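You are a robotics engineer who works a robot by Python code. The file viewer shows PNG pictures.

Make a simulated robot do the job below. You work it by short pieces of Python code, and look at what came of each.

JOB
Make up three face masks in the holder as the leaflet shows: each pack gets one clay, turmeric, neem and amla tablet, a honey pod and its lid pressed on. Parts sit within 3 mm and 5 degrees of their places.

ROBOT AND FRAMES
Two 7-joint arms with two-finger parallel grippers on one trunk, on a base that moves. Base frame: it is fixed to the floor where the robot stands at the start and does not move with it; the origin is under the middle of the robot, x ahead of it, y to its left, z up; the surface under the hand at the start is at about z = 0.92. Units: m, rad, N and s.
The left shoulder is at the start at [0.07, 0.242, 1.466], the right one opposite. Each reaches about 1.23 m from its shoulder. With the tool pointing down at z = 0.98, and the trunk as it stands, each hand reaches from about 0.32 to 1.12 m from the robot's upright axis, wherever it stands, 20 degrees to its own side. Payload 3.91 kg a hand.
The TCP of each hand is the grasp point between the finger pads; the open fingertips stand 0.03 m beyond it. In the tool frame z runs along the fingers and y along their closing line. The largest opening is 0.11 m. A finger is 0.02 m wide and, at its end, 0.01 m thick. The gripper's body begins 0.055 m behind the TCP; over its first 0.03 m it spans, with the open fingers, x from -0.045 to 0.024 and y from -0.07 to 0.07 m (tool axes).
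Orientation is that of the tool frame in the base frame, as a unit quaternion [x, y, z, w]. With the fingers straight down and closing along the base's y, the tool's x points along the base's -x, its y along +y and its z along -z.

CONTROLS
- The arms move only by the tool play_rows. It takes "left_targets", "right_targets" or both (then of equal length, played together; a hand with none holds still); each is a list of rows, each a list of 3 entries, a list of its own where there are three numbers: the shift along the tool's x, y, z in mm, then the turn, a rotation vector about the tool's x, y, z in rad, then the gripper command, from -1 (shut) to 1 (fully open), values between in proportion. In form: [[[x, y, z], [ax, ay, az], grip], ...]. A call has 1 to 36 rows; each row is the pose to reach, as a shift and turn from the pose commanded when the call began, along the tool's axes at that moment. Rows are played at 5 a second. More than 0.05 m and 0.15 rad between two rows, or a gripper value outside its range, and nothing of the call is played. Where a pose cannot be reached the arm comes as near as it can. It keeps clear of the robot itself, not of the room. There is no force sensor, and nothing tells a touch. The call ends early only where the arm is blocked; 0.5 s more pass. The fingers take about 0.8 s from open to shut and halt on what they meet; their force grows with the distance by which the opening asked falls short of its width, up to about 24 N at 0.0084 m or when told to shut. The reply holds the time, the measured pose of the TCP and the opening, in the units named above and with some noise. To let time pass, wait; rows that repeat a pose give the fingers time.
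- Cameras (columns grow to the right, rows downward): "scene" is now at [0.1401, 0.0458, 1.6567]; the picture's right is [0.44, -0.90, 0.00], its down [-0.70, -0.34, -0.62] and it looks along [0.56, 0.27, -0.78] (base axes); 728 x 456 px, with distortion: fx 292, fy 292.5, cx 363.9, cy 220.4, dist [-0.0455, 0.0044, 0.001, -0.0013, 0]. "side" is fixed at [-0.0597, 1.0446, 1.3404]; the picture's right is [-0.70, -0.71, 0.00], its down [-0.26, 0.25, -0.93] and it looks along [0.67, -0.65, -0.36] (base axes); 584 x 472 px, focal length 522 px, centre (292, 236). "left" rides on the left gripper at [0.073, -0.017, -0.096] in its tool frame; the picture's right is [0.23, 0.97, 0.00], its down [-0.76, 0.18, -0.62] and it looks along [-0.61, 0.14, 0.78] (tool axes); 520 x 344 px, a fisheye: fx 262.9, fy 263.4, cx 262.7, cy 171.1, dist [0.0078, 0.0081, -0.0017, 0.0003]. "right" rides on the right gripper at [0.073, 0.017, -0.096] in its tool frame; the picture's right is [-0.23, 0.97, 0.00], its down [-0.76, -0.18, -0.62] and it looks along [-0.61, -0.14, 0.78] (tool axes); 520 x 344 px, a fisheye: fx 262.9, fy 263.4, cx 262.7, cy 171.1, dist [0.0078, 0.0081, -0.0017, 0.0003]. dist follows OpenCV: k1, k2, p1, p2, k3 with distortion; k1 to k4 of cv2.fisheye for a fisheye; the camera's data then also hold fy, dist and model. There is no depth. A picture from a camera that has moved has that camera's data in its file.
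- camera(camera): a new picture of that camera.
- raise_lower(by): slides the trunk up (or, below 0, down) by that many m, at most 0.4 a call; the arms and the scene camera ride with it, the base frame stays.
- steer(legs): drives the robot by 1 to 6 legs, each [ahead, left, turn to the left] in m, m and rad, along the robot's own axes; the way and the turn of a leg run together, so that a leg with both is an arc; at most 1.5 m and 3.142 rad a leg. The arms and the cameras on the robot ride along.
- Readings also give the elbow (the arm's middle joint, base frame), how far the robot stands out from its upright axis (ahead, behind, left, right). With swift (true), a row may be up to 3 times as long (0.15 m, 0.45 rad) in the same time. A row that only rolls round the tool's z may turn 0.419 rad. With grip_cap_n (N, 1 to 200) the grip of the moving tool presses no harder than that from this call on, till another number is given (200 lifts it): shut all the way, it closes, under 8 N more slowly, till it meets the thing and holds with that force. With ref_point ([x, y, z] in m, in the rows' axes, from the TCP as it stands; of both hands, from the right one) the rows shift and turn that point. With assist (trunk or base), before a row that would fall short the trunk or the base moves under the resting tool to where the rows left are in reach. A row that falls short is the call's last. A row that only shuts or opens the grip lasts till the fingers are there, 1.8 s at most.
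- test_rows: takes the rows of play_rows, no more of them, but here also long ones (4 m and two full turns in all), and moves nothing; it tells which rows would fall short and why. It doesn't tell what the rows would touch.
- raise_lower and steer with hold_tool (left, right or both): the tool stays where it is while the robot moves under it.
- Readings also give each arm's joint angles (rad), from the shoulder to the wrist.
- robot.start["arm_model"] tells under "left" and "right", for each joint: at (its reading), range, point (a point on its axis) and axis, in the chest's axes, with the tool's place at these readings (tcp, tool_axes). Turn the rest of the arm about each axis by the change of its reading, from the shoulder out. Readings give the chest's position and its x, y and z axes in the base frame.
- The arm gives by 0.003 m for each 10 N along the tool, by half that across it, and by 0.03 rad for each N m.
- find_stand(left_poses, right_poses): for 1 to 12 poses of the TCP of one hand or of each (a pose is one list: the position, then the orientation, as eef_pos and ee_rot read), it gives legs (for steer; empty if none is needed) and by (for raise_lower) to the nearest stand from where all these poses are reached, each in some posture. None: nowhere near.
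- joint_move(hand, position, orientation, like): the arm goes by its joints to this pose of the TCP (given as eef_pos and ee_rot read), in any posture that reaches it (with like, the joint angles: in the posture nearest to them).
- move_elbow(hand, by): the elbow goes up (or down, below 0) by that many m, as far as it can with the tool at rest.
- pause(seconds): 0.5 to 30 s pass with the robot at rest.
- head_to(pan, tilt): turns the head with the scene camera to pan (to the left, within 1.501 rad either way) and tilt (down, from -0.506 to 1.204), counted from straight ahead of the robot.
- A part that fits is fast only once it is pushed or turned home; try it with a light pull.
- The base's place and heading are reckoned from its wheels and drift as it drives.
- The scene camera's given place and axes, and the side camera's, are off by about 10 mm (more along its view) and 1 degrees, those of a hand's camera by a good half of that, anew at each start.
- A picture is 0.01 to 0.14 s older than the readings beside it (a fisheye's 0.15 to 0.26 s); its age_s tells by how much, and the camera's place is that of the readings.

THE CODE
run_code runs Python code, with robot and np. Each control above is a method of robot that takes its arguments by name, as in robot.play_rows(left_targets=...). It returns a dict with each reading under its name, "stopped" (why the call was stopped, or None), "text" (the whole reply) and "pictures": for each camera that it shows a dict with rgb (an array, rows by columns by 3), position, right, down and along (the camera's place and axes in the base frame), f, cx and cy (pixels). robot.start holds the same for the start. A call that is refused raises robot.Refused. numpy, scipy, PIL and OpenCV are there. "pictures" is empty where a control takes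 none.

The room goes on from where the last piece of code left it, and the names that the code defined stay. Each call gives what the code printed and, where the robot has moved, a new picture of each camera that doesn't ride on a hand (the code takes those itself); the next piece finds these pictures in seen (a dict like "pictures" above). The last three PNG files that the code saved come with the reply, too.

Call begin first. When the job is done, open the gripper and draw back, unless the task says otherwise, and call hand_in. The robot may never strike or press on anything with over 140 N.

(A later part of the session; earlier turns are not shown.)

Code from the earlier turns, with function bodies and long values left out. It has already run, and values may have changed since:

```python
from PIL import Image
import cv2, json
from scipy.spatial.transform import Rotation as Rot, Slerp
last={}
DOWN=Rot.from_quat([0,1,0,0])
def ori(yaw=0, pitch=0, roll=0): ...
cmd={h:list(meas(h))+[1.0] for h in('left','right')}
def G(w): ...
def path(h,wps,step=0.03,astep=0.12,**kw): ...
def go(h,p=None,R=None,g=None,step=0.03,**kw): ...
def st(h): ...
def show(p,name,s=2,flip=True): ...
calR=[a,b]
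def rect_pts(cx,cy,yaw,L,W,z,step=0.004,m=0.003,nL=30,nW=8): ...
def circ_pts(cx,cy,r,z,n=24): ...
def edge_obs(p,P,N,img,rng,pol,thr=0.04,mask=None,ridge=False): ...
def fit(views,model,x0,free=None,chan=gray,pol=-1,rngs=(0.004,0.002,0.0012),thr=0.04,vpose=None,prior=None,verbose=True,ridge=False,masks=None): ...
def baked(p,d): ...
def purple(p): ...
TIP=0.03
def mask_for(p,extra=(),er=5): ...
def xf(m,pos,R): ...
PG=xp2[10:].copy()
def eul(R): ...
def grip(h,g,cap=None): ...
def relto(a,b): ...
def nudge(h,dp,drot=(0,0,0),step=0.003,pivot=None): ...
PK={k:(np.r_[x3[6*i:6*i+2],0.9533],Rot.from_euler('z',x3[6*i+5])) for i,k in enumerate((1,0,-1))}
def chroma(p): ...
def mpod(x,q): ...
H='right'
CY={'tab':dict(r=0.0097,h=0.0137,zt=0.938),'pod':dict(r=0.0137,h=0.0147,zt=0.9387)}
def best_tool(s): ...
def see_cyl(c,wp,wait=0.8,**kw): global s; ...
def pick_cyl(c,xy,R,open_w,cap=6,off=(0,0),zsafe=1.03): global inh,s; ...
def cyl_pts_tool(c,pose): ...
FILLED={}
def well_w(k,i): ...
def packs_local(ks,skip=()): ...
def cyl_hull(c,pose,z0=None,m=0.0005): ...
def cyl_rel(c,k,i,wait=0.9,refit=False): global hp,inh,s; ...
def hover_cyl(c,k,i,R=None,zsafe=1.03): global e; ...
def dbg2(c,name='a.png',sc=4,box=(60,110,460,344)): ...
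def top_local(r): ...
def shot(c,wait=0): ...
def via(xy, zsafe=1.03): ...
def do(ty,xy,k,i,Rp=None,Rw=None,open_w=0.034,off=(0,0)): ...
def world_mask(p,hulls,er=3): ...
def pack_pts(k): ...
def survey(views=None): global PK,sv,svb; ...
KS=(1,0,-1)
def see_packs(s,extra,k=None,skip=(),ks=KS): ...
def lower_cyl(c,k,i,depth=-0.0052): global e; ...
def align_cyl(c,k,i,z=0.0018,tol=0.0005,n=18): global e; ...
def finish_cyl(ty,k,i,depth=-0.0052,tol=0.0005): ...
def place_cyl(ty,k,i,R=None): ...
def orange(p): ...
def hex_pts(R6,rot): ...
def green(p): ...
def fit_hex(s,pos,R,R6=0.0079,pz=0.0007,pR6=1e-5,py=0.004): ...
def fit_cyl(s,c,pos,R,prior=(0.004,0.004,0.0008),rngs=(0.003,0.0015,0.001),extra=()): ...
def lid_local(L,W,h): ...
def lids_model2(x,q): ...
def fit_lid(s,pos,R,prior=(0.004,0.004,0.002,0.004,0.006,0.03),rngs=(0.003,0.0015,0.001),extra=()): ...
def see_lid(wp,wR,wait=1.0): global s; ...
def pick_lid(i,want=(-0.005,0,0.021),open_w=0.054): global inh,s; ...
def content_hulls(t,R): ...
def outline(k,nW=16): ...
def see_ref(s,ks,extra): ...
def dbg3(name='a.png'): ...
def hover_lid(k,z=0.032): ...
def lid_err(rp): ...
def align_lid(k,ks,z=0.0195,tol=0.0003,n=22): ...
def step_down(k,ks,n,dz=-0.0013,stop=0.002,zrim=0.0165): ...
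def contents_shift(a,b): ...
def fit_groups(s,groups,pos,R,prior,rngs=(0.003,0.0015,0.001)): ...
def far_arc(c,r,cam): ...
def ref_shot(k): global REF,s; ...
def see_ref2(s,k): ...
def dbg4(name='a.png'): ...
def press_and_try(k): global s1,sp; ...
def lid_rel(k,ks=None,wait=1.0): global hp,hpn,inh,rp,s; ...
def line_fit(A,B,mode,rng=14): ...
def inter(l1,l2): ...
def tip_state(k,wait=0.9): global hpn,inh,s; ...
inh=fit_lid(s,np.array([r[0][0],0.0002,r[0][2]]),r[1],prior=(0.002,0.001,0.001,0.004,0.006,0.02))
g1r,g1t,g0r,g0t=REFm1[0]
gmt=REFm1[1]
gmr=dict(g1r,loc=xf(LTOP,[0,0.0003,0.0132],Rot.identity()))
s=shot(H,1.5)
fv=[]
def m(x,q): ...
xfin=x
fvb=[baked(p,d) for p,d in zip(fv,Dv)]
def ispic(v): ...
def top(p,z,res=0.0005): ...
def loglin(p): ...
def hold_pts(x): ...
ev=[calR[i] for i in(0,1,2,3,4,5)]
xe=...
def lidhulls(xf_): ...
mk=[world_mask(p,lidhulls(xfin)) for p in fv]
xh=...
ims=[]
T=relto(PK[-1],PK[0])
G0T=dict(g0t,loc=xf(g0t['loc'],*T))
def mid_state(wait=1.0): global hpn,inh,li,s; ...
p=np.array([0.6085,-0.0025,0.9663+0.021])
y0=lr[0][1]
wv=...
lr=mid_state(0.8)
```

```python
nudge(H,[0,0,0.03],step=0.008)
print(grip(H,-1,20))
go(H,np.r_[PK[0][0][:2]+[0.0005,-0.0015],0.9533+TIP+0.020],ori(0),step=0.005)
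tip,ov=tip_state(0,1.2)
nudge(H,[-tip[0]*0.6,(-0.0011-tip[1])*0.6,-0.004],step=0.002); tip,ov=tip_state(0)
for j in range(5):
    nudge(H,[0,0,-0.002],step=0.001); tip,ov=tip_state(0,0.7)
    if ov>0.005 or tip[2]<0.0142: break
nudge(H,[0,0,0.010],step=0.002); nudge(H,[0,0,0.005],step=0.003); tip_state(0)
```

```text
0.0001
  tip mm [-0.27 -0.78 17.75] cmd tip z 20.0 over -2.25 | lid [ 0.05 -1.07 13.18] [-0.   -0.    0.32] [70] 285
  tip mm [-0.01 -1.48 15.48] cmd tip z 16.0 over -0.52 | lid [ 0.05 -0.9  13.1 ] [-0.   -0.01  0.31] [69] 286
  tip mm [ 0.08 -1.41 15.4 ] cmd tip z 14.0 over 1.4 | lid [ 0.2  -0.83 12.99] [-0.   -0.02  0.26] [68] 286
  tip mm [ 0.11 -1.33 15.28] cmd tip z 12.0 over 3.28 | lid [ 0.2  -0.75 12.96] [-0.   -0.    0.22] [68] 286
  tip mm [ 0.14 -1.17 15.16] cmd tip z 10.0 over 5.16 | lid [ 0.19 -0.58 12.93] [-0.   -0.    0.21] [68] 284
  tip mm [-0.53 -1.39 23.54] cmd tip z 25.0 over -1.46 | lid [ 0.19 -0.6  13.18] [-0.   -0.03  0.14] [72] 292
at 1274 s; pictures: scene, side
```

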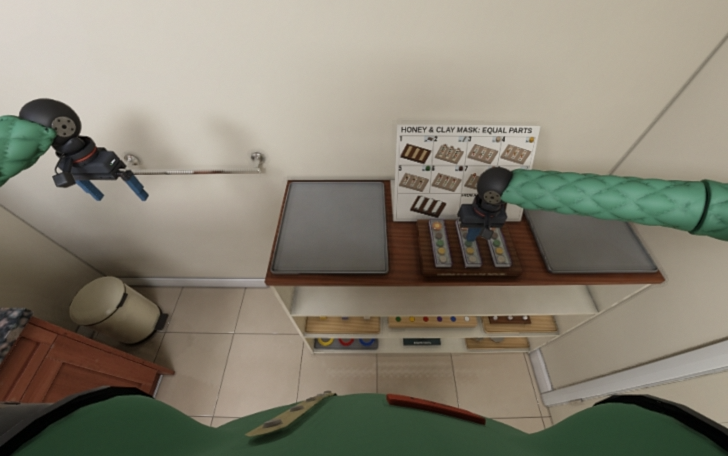

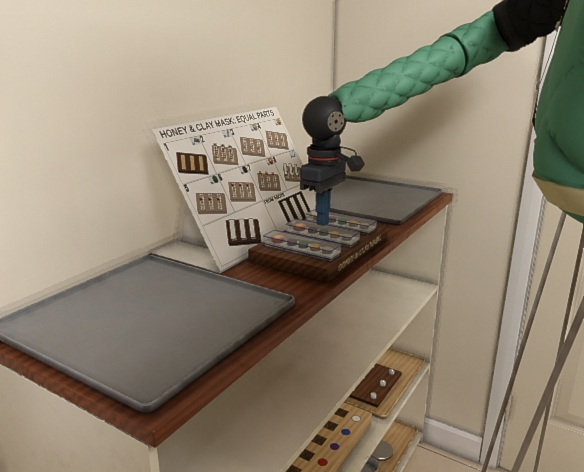

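```python
path(H,[(cmd[H][0]+[0,0,0.04],None,None,0.012),([0.60,0.0,1.06],None,1)],step=0.015)
fv=[]
for p,o in [([0.60,0.04,1.06],(-70,0,0)),([0.595,0.02,1.06],(0,0,0)),([0.60,-0.06,1.06],(0,0,0)),([0.60,-0.04,1.06],(80,0,0))]:
    go(H,p,ori(*o),1); fv.append(shot(H,1.5))
go(H,[0.58,-0.04,1.10],ori(0))
x=fit(fv,m,xfin,vpose=(0.0007,0.0015),masks=[mask_for(p) for p in fv],rngs=(0.003,0.0015,0.001),chan=purple,ridge=True,thr=0.05); Dv=fit.D.copy(); xfin=x
fvb=[baked(p,d) for p,d in zip(fv,Dv)]
mk=[world_mask(p,lidhulls(xfin)) for p in fv]
xh=fit(fvb,lambda x,q: hold_pts(x),xh,chan=loglin,pol=0,thr=0.015,masks=mk,rngs=(0.003,0.002,0.0012),prior=(0.01,0.01,0.02,0.01,0.01,0.003)); print(xh.round(4))
sc=xh[4]/xe[4]; Rh=Rot.from_euler('z',xh[2]); c0=np.r_[xh[:2],0.9533]
for j,k in enumerate(KS):
    print('lid',k,'z',x[4*j+2].round(4),'off slot',((x[4*j:4*j+2]-(c0+Rh.apply([0,k*0.0855*sc,0]))[:2])*1000).round(2),'yaw',np.degrees(x[4*j+3]-xh[2]).round(2))
for ki,ty in sorted(FILLED.items()):
    c=CY[ty]; w=c0+Rh.apply([PG[4+ki[1]]*sc,ki[0]*0.0855*sc,0])
    def mm(x,q):
        P,N,T=circ_pts(x[0],x[1],c['r'],x[2],48); f0=((q['position']-(w+N*c['r']))*N).sum(1)<0
        return P[f0],N[f0],T[f0]
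    y=fit(fvb,mm,w+[0.001,0.0005,c['h']-0.0048],chan=chroma,pol=0,thr=0.025,masks=[mask_for(p) for p in fv],rngs=(0.0025,0.0012,0.001),verbose=False)
    print('  ',ki,ty,((y-w)*1000).round(1),'dist',round(np.linalg.norm((y-w)[:2])*1000,1),fit.n,round(fit.e,2))
show(fv[2],'a.png',2.5)
```

```text
n [294, 297, 285, 272] med px 0.13
n [24, 93, 96, 53] med px 0.22
[ 0.6097 -0.0019  0.004   0.1838  0.2798  0.9466]
lid 1 z 0.967 off slot [0.45 0.11] yaw 0.06
lid 0 z 0.9673 off slot [0.84 0.3 ] yaw 0.13
lid -1 z 0.9674 off slot [0.64 0.53] yaw -0.09
   (-1, 0) tab [0.2 1.5 8.6] dist 1.5 [17, 25, 27, 30] 0.24
   (-1, 1) tab [1.2 0.5 8.8] dist 1.3 [23, 25, 26, 30] 0.14
   (-1, 2) tab [1.4 0.2 9.6] dist 1.4 [3, 16, 25, 26] 0.16
   (-1, 3) tab [1.9 0.3 9.5] dist 1.9 [0, 0, 25, 25] 0.12
   (-1, 4) pod [ 0.7  0.4 10.4] dist 0.8 [0, 10, 26, 26] 0.16
   (0, 0) tab [0.6 1.  8.4] dist 1.2 [25, 26, 25, 25] 0.24
   (0, 1) tab [1.7 1.2 8.2] dist 2.1 [25, 26, 26, 25] 0.12
   (0, 2) tab [1.5 0.1 9. ] dist 1.5 [23, 25, 25, 26] 0.2
   (0, 3) tab [2.  0.9 9. ] dist 2.2 [25, 25, 26, 25] 0.18
   (0, 4) pod [2.  1.  9.4] dist 2.2 [26, 25, 24, 26] 0.17
   (1, 0) tab [0.6 0.3 7.8] dist 0.7 [25, 26, 20, 13] 0.24
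   (1, 1) tab [ 0.8 -0.   8. ] dist 0.8 [28, 26, 25, 15] 0.13
   (1, 2) tab [ 1.  -0.4  8.6] dist 1.1 [27, 26, 25, 6] 0.29
   (1, 3) tab [0.7 0.2 8.7] dist 0.8 [27, 15, 24, 0] 0.25
   (1, 4) pod [0.7 0.9 9.2] dist 1.1 [27, 20, 13, 0] 0.12
at 1294 s; pictures: scene, side, a.png
```

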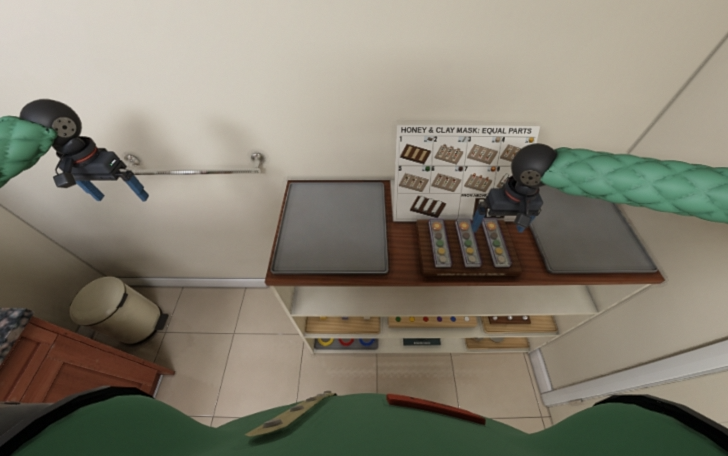

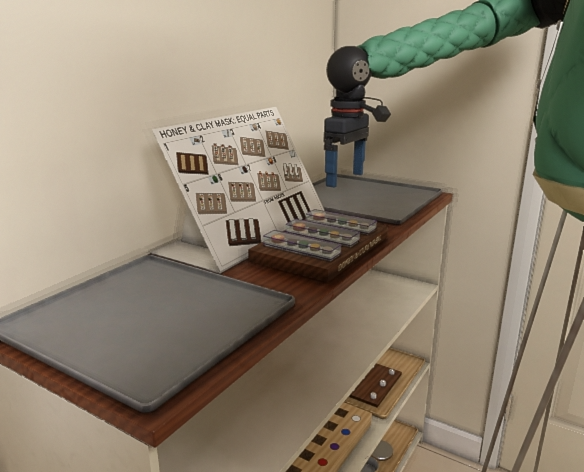

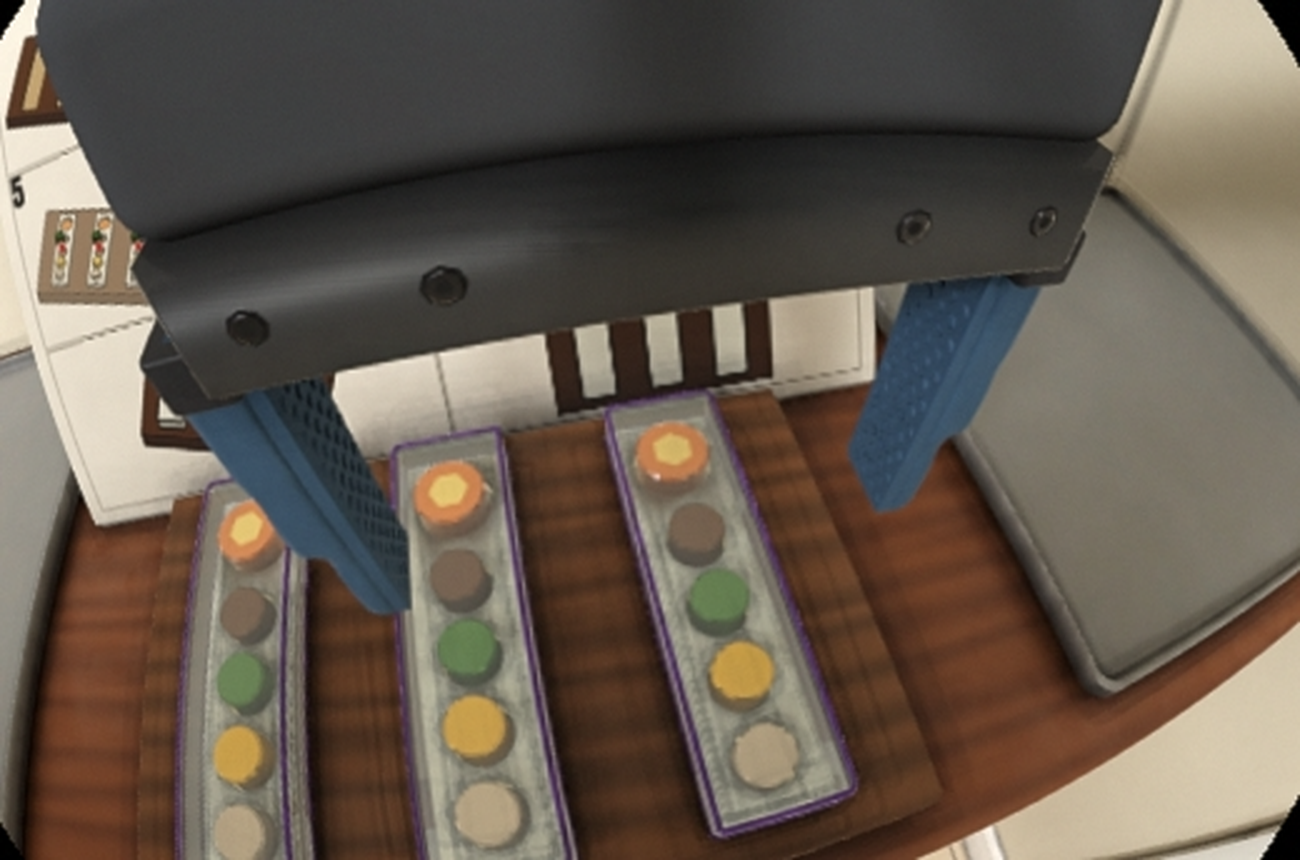

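```python
go(H,[0.56,0.0,1.14],ori(0),1,step=0.02); st(H)
go(H,[0.54,0.04,1.18],ori(0),1,step=0.02); st(H)
robot.pause(seconds=2)
s=shot(H,0.6); show(s,'a.png',2)
print(last['left_width'],last['right_width'])
```

```text
right t 1295.0 pos [0.5588 0.0013 1.138 ] err mm [-1.2  1.3 -2. ] rot err deg [-0.23  0.02 -0.2 ] w 0.11 elbow [ 0.31 -0.43  1.43] q [ 1.34  1.14 -1.68  2.26  1.28 -1.38  1.14]
right t 1296.0 pos [0.5402 0.0418 1.1786] err mm [ 0.2  1.8 -1.4] rot err deg [-0.24 -0.09 -0.2 ] w 0.11 elbow [ 0.34 -0.42  1.44] q [ 1.37  1.1  -1.64  2.33  1.32 -1.45  1.24]
0.1102 0.11
at 1299 s; pictures: scene, side, a.png
```

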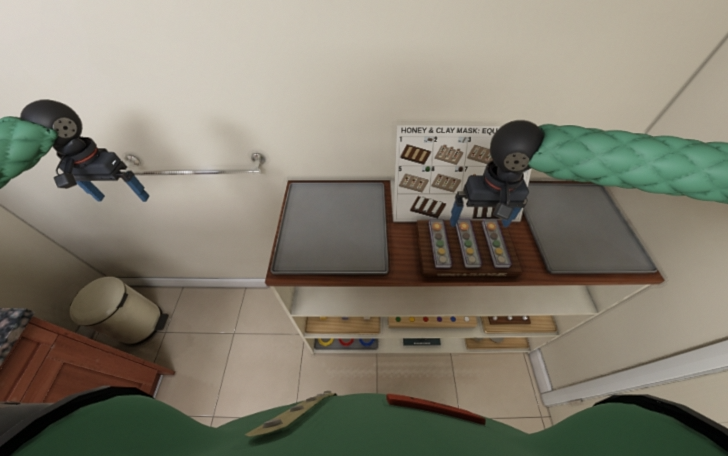

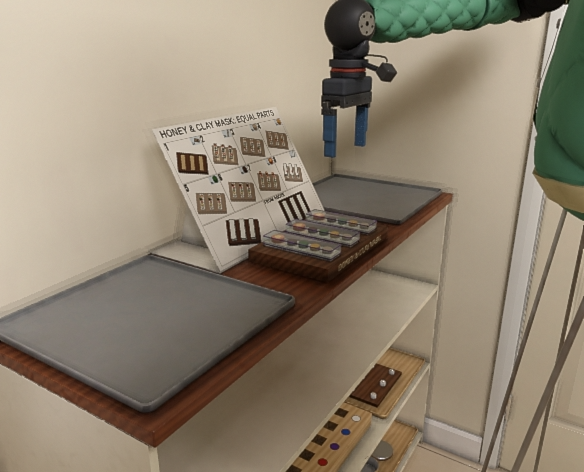

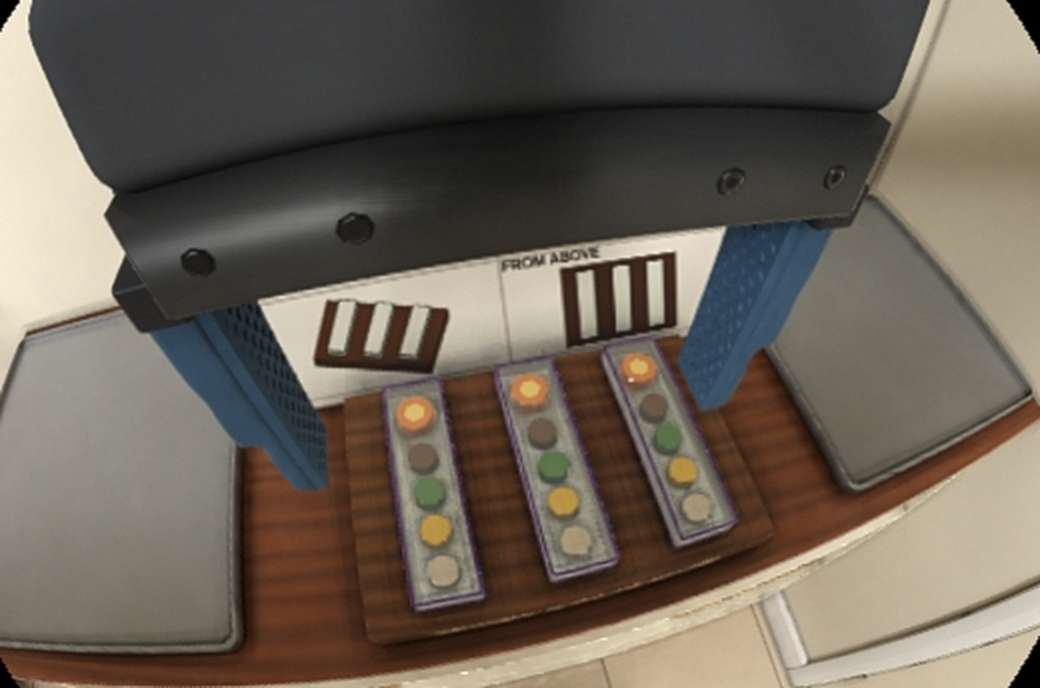

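Request:
hand_in()

```text
Handed in.
```

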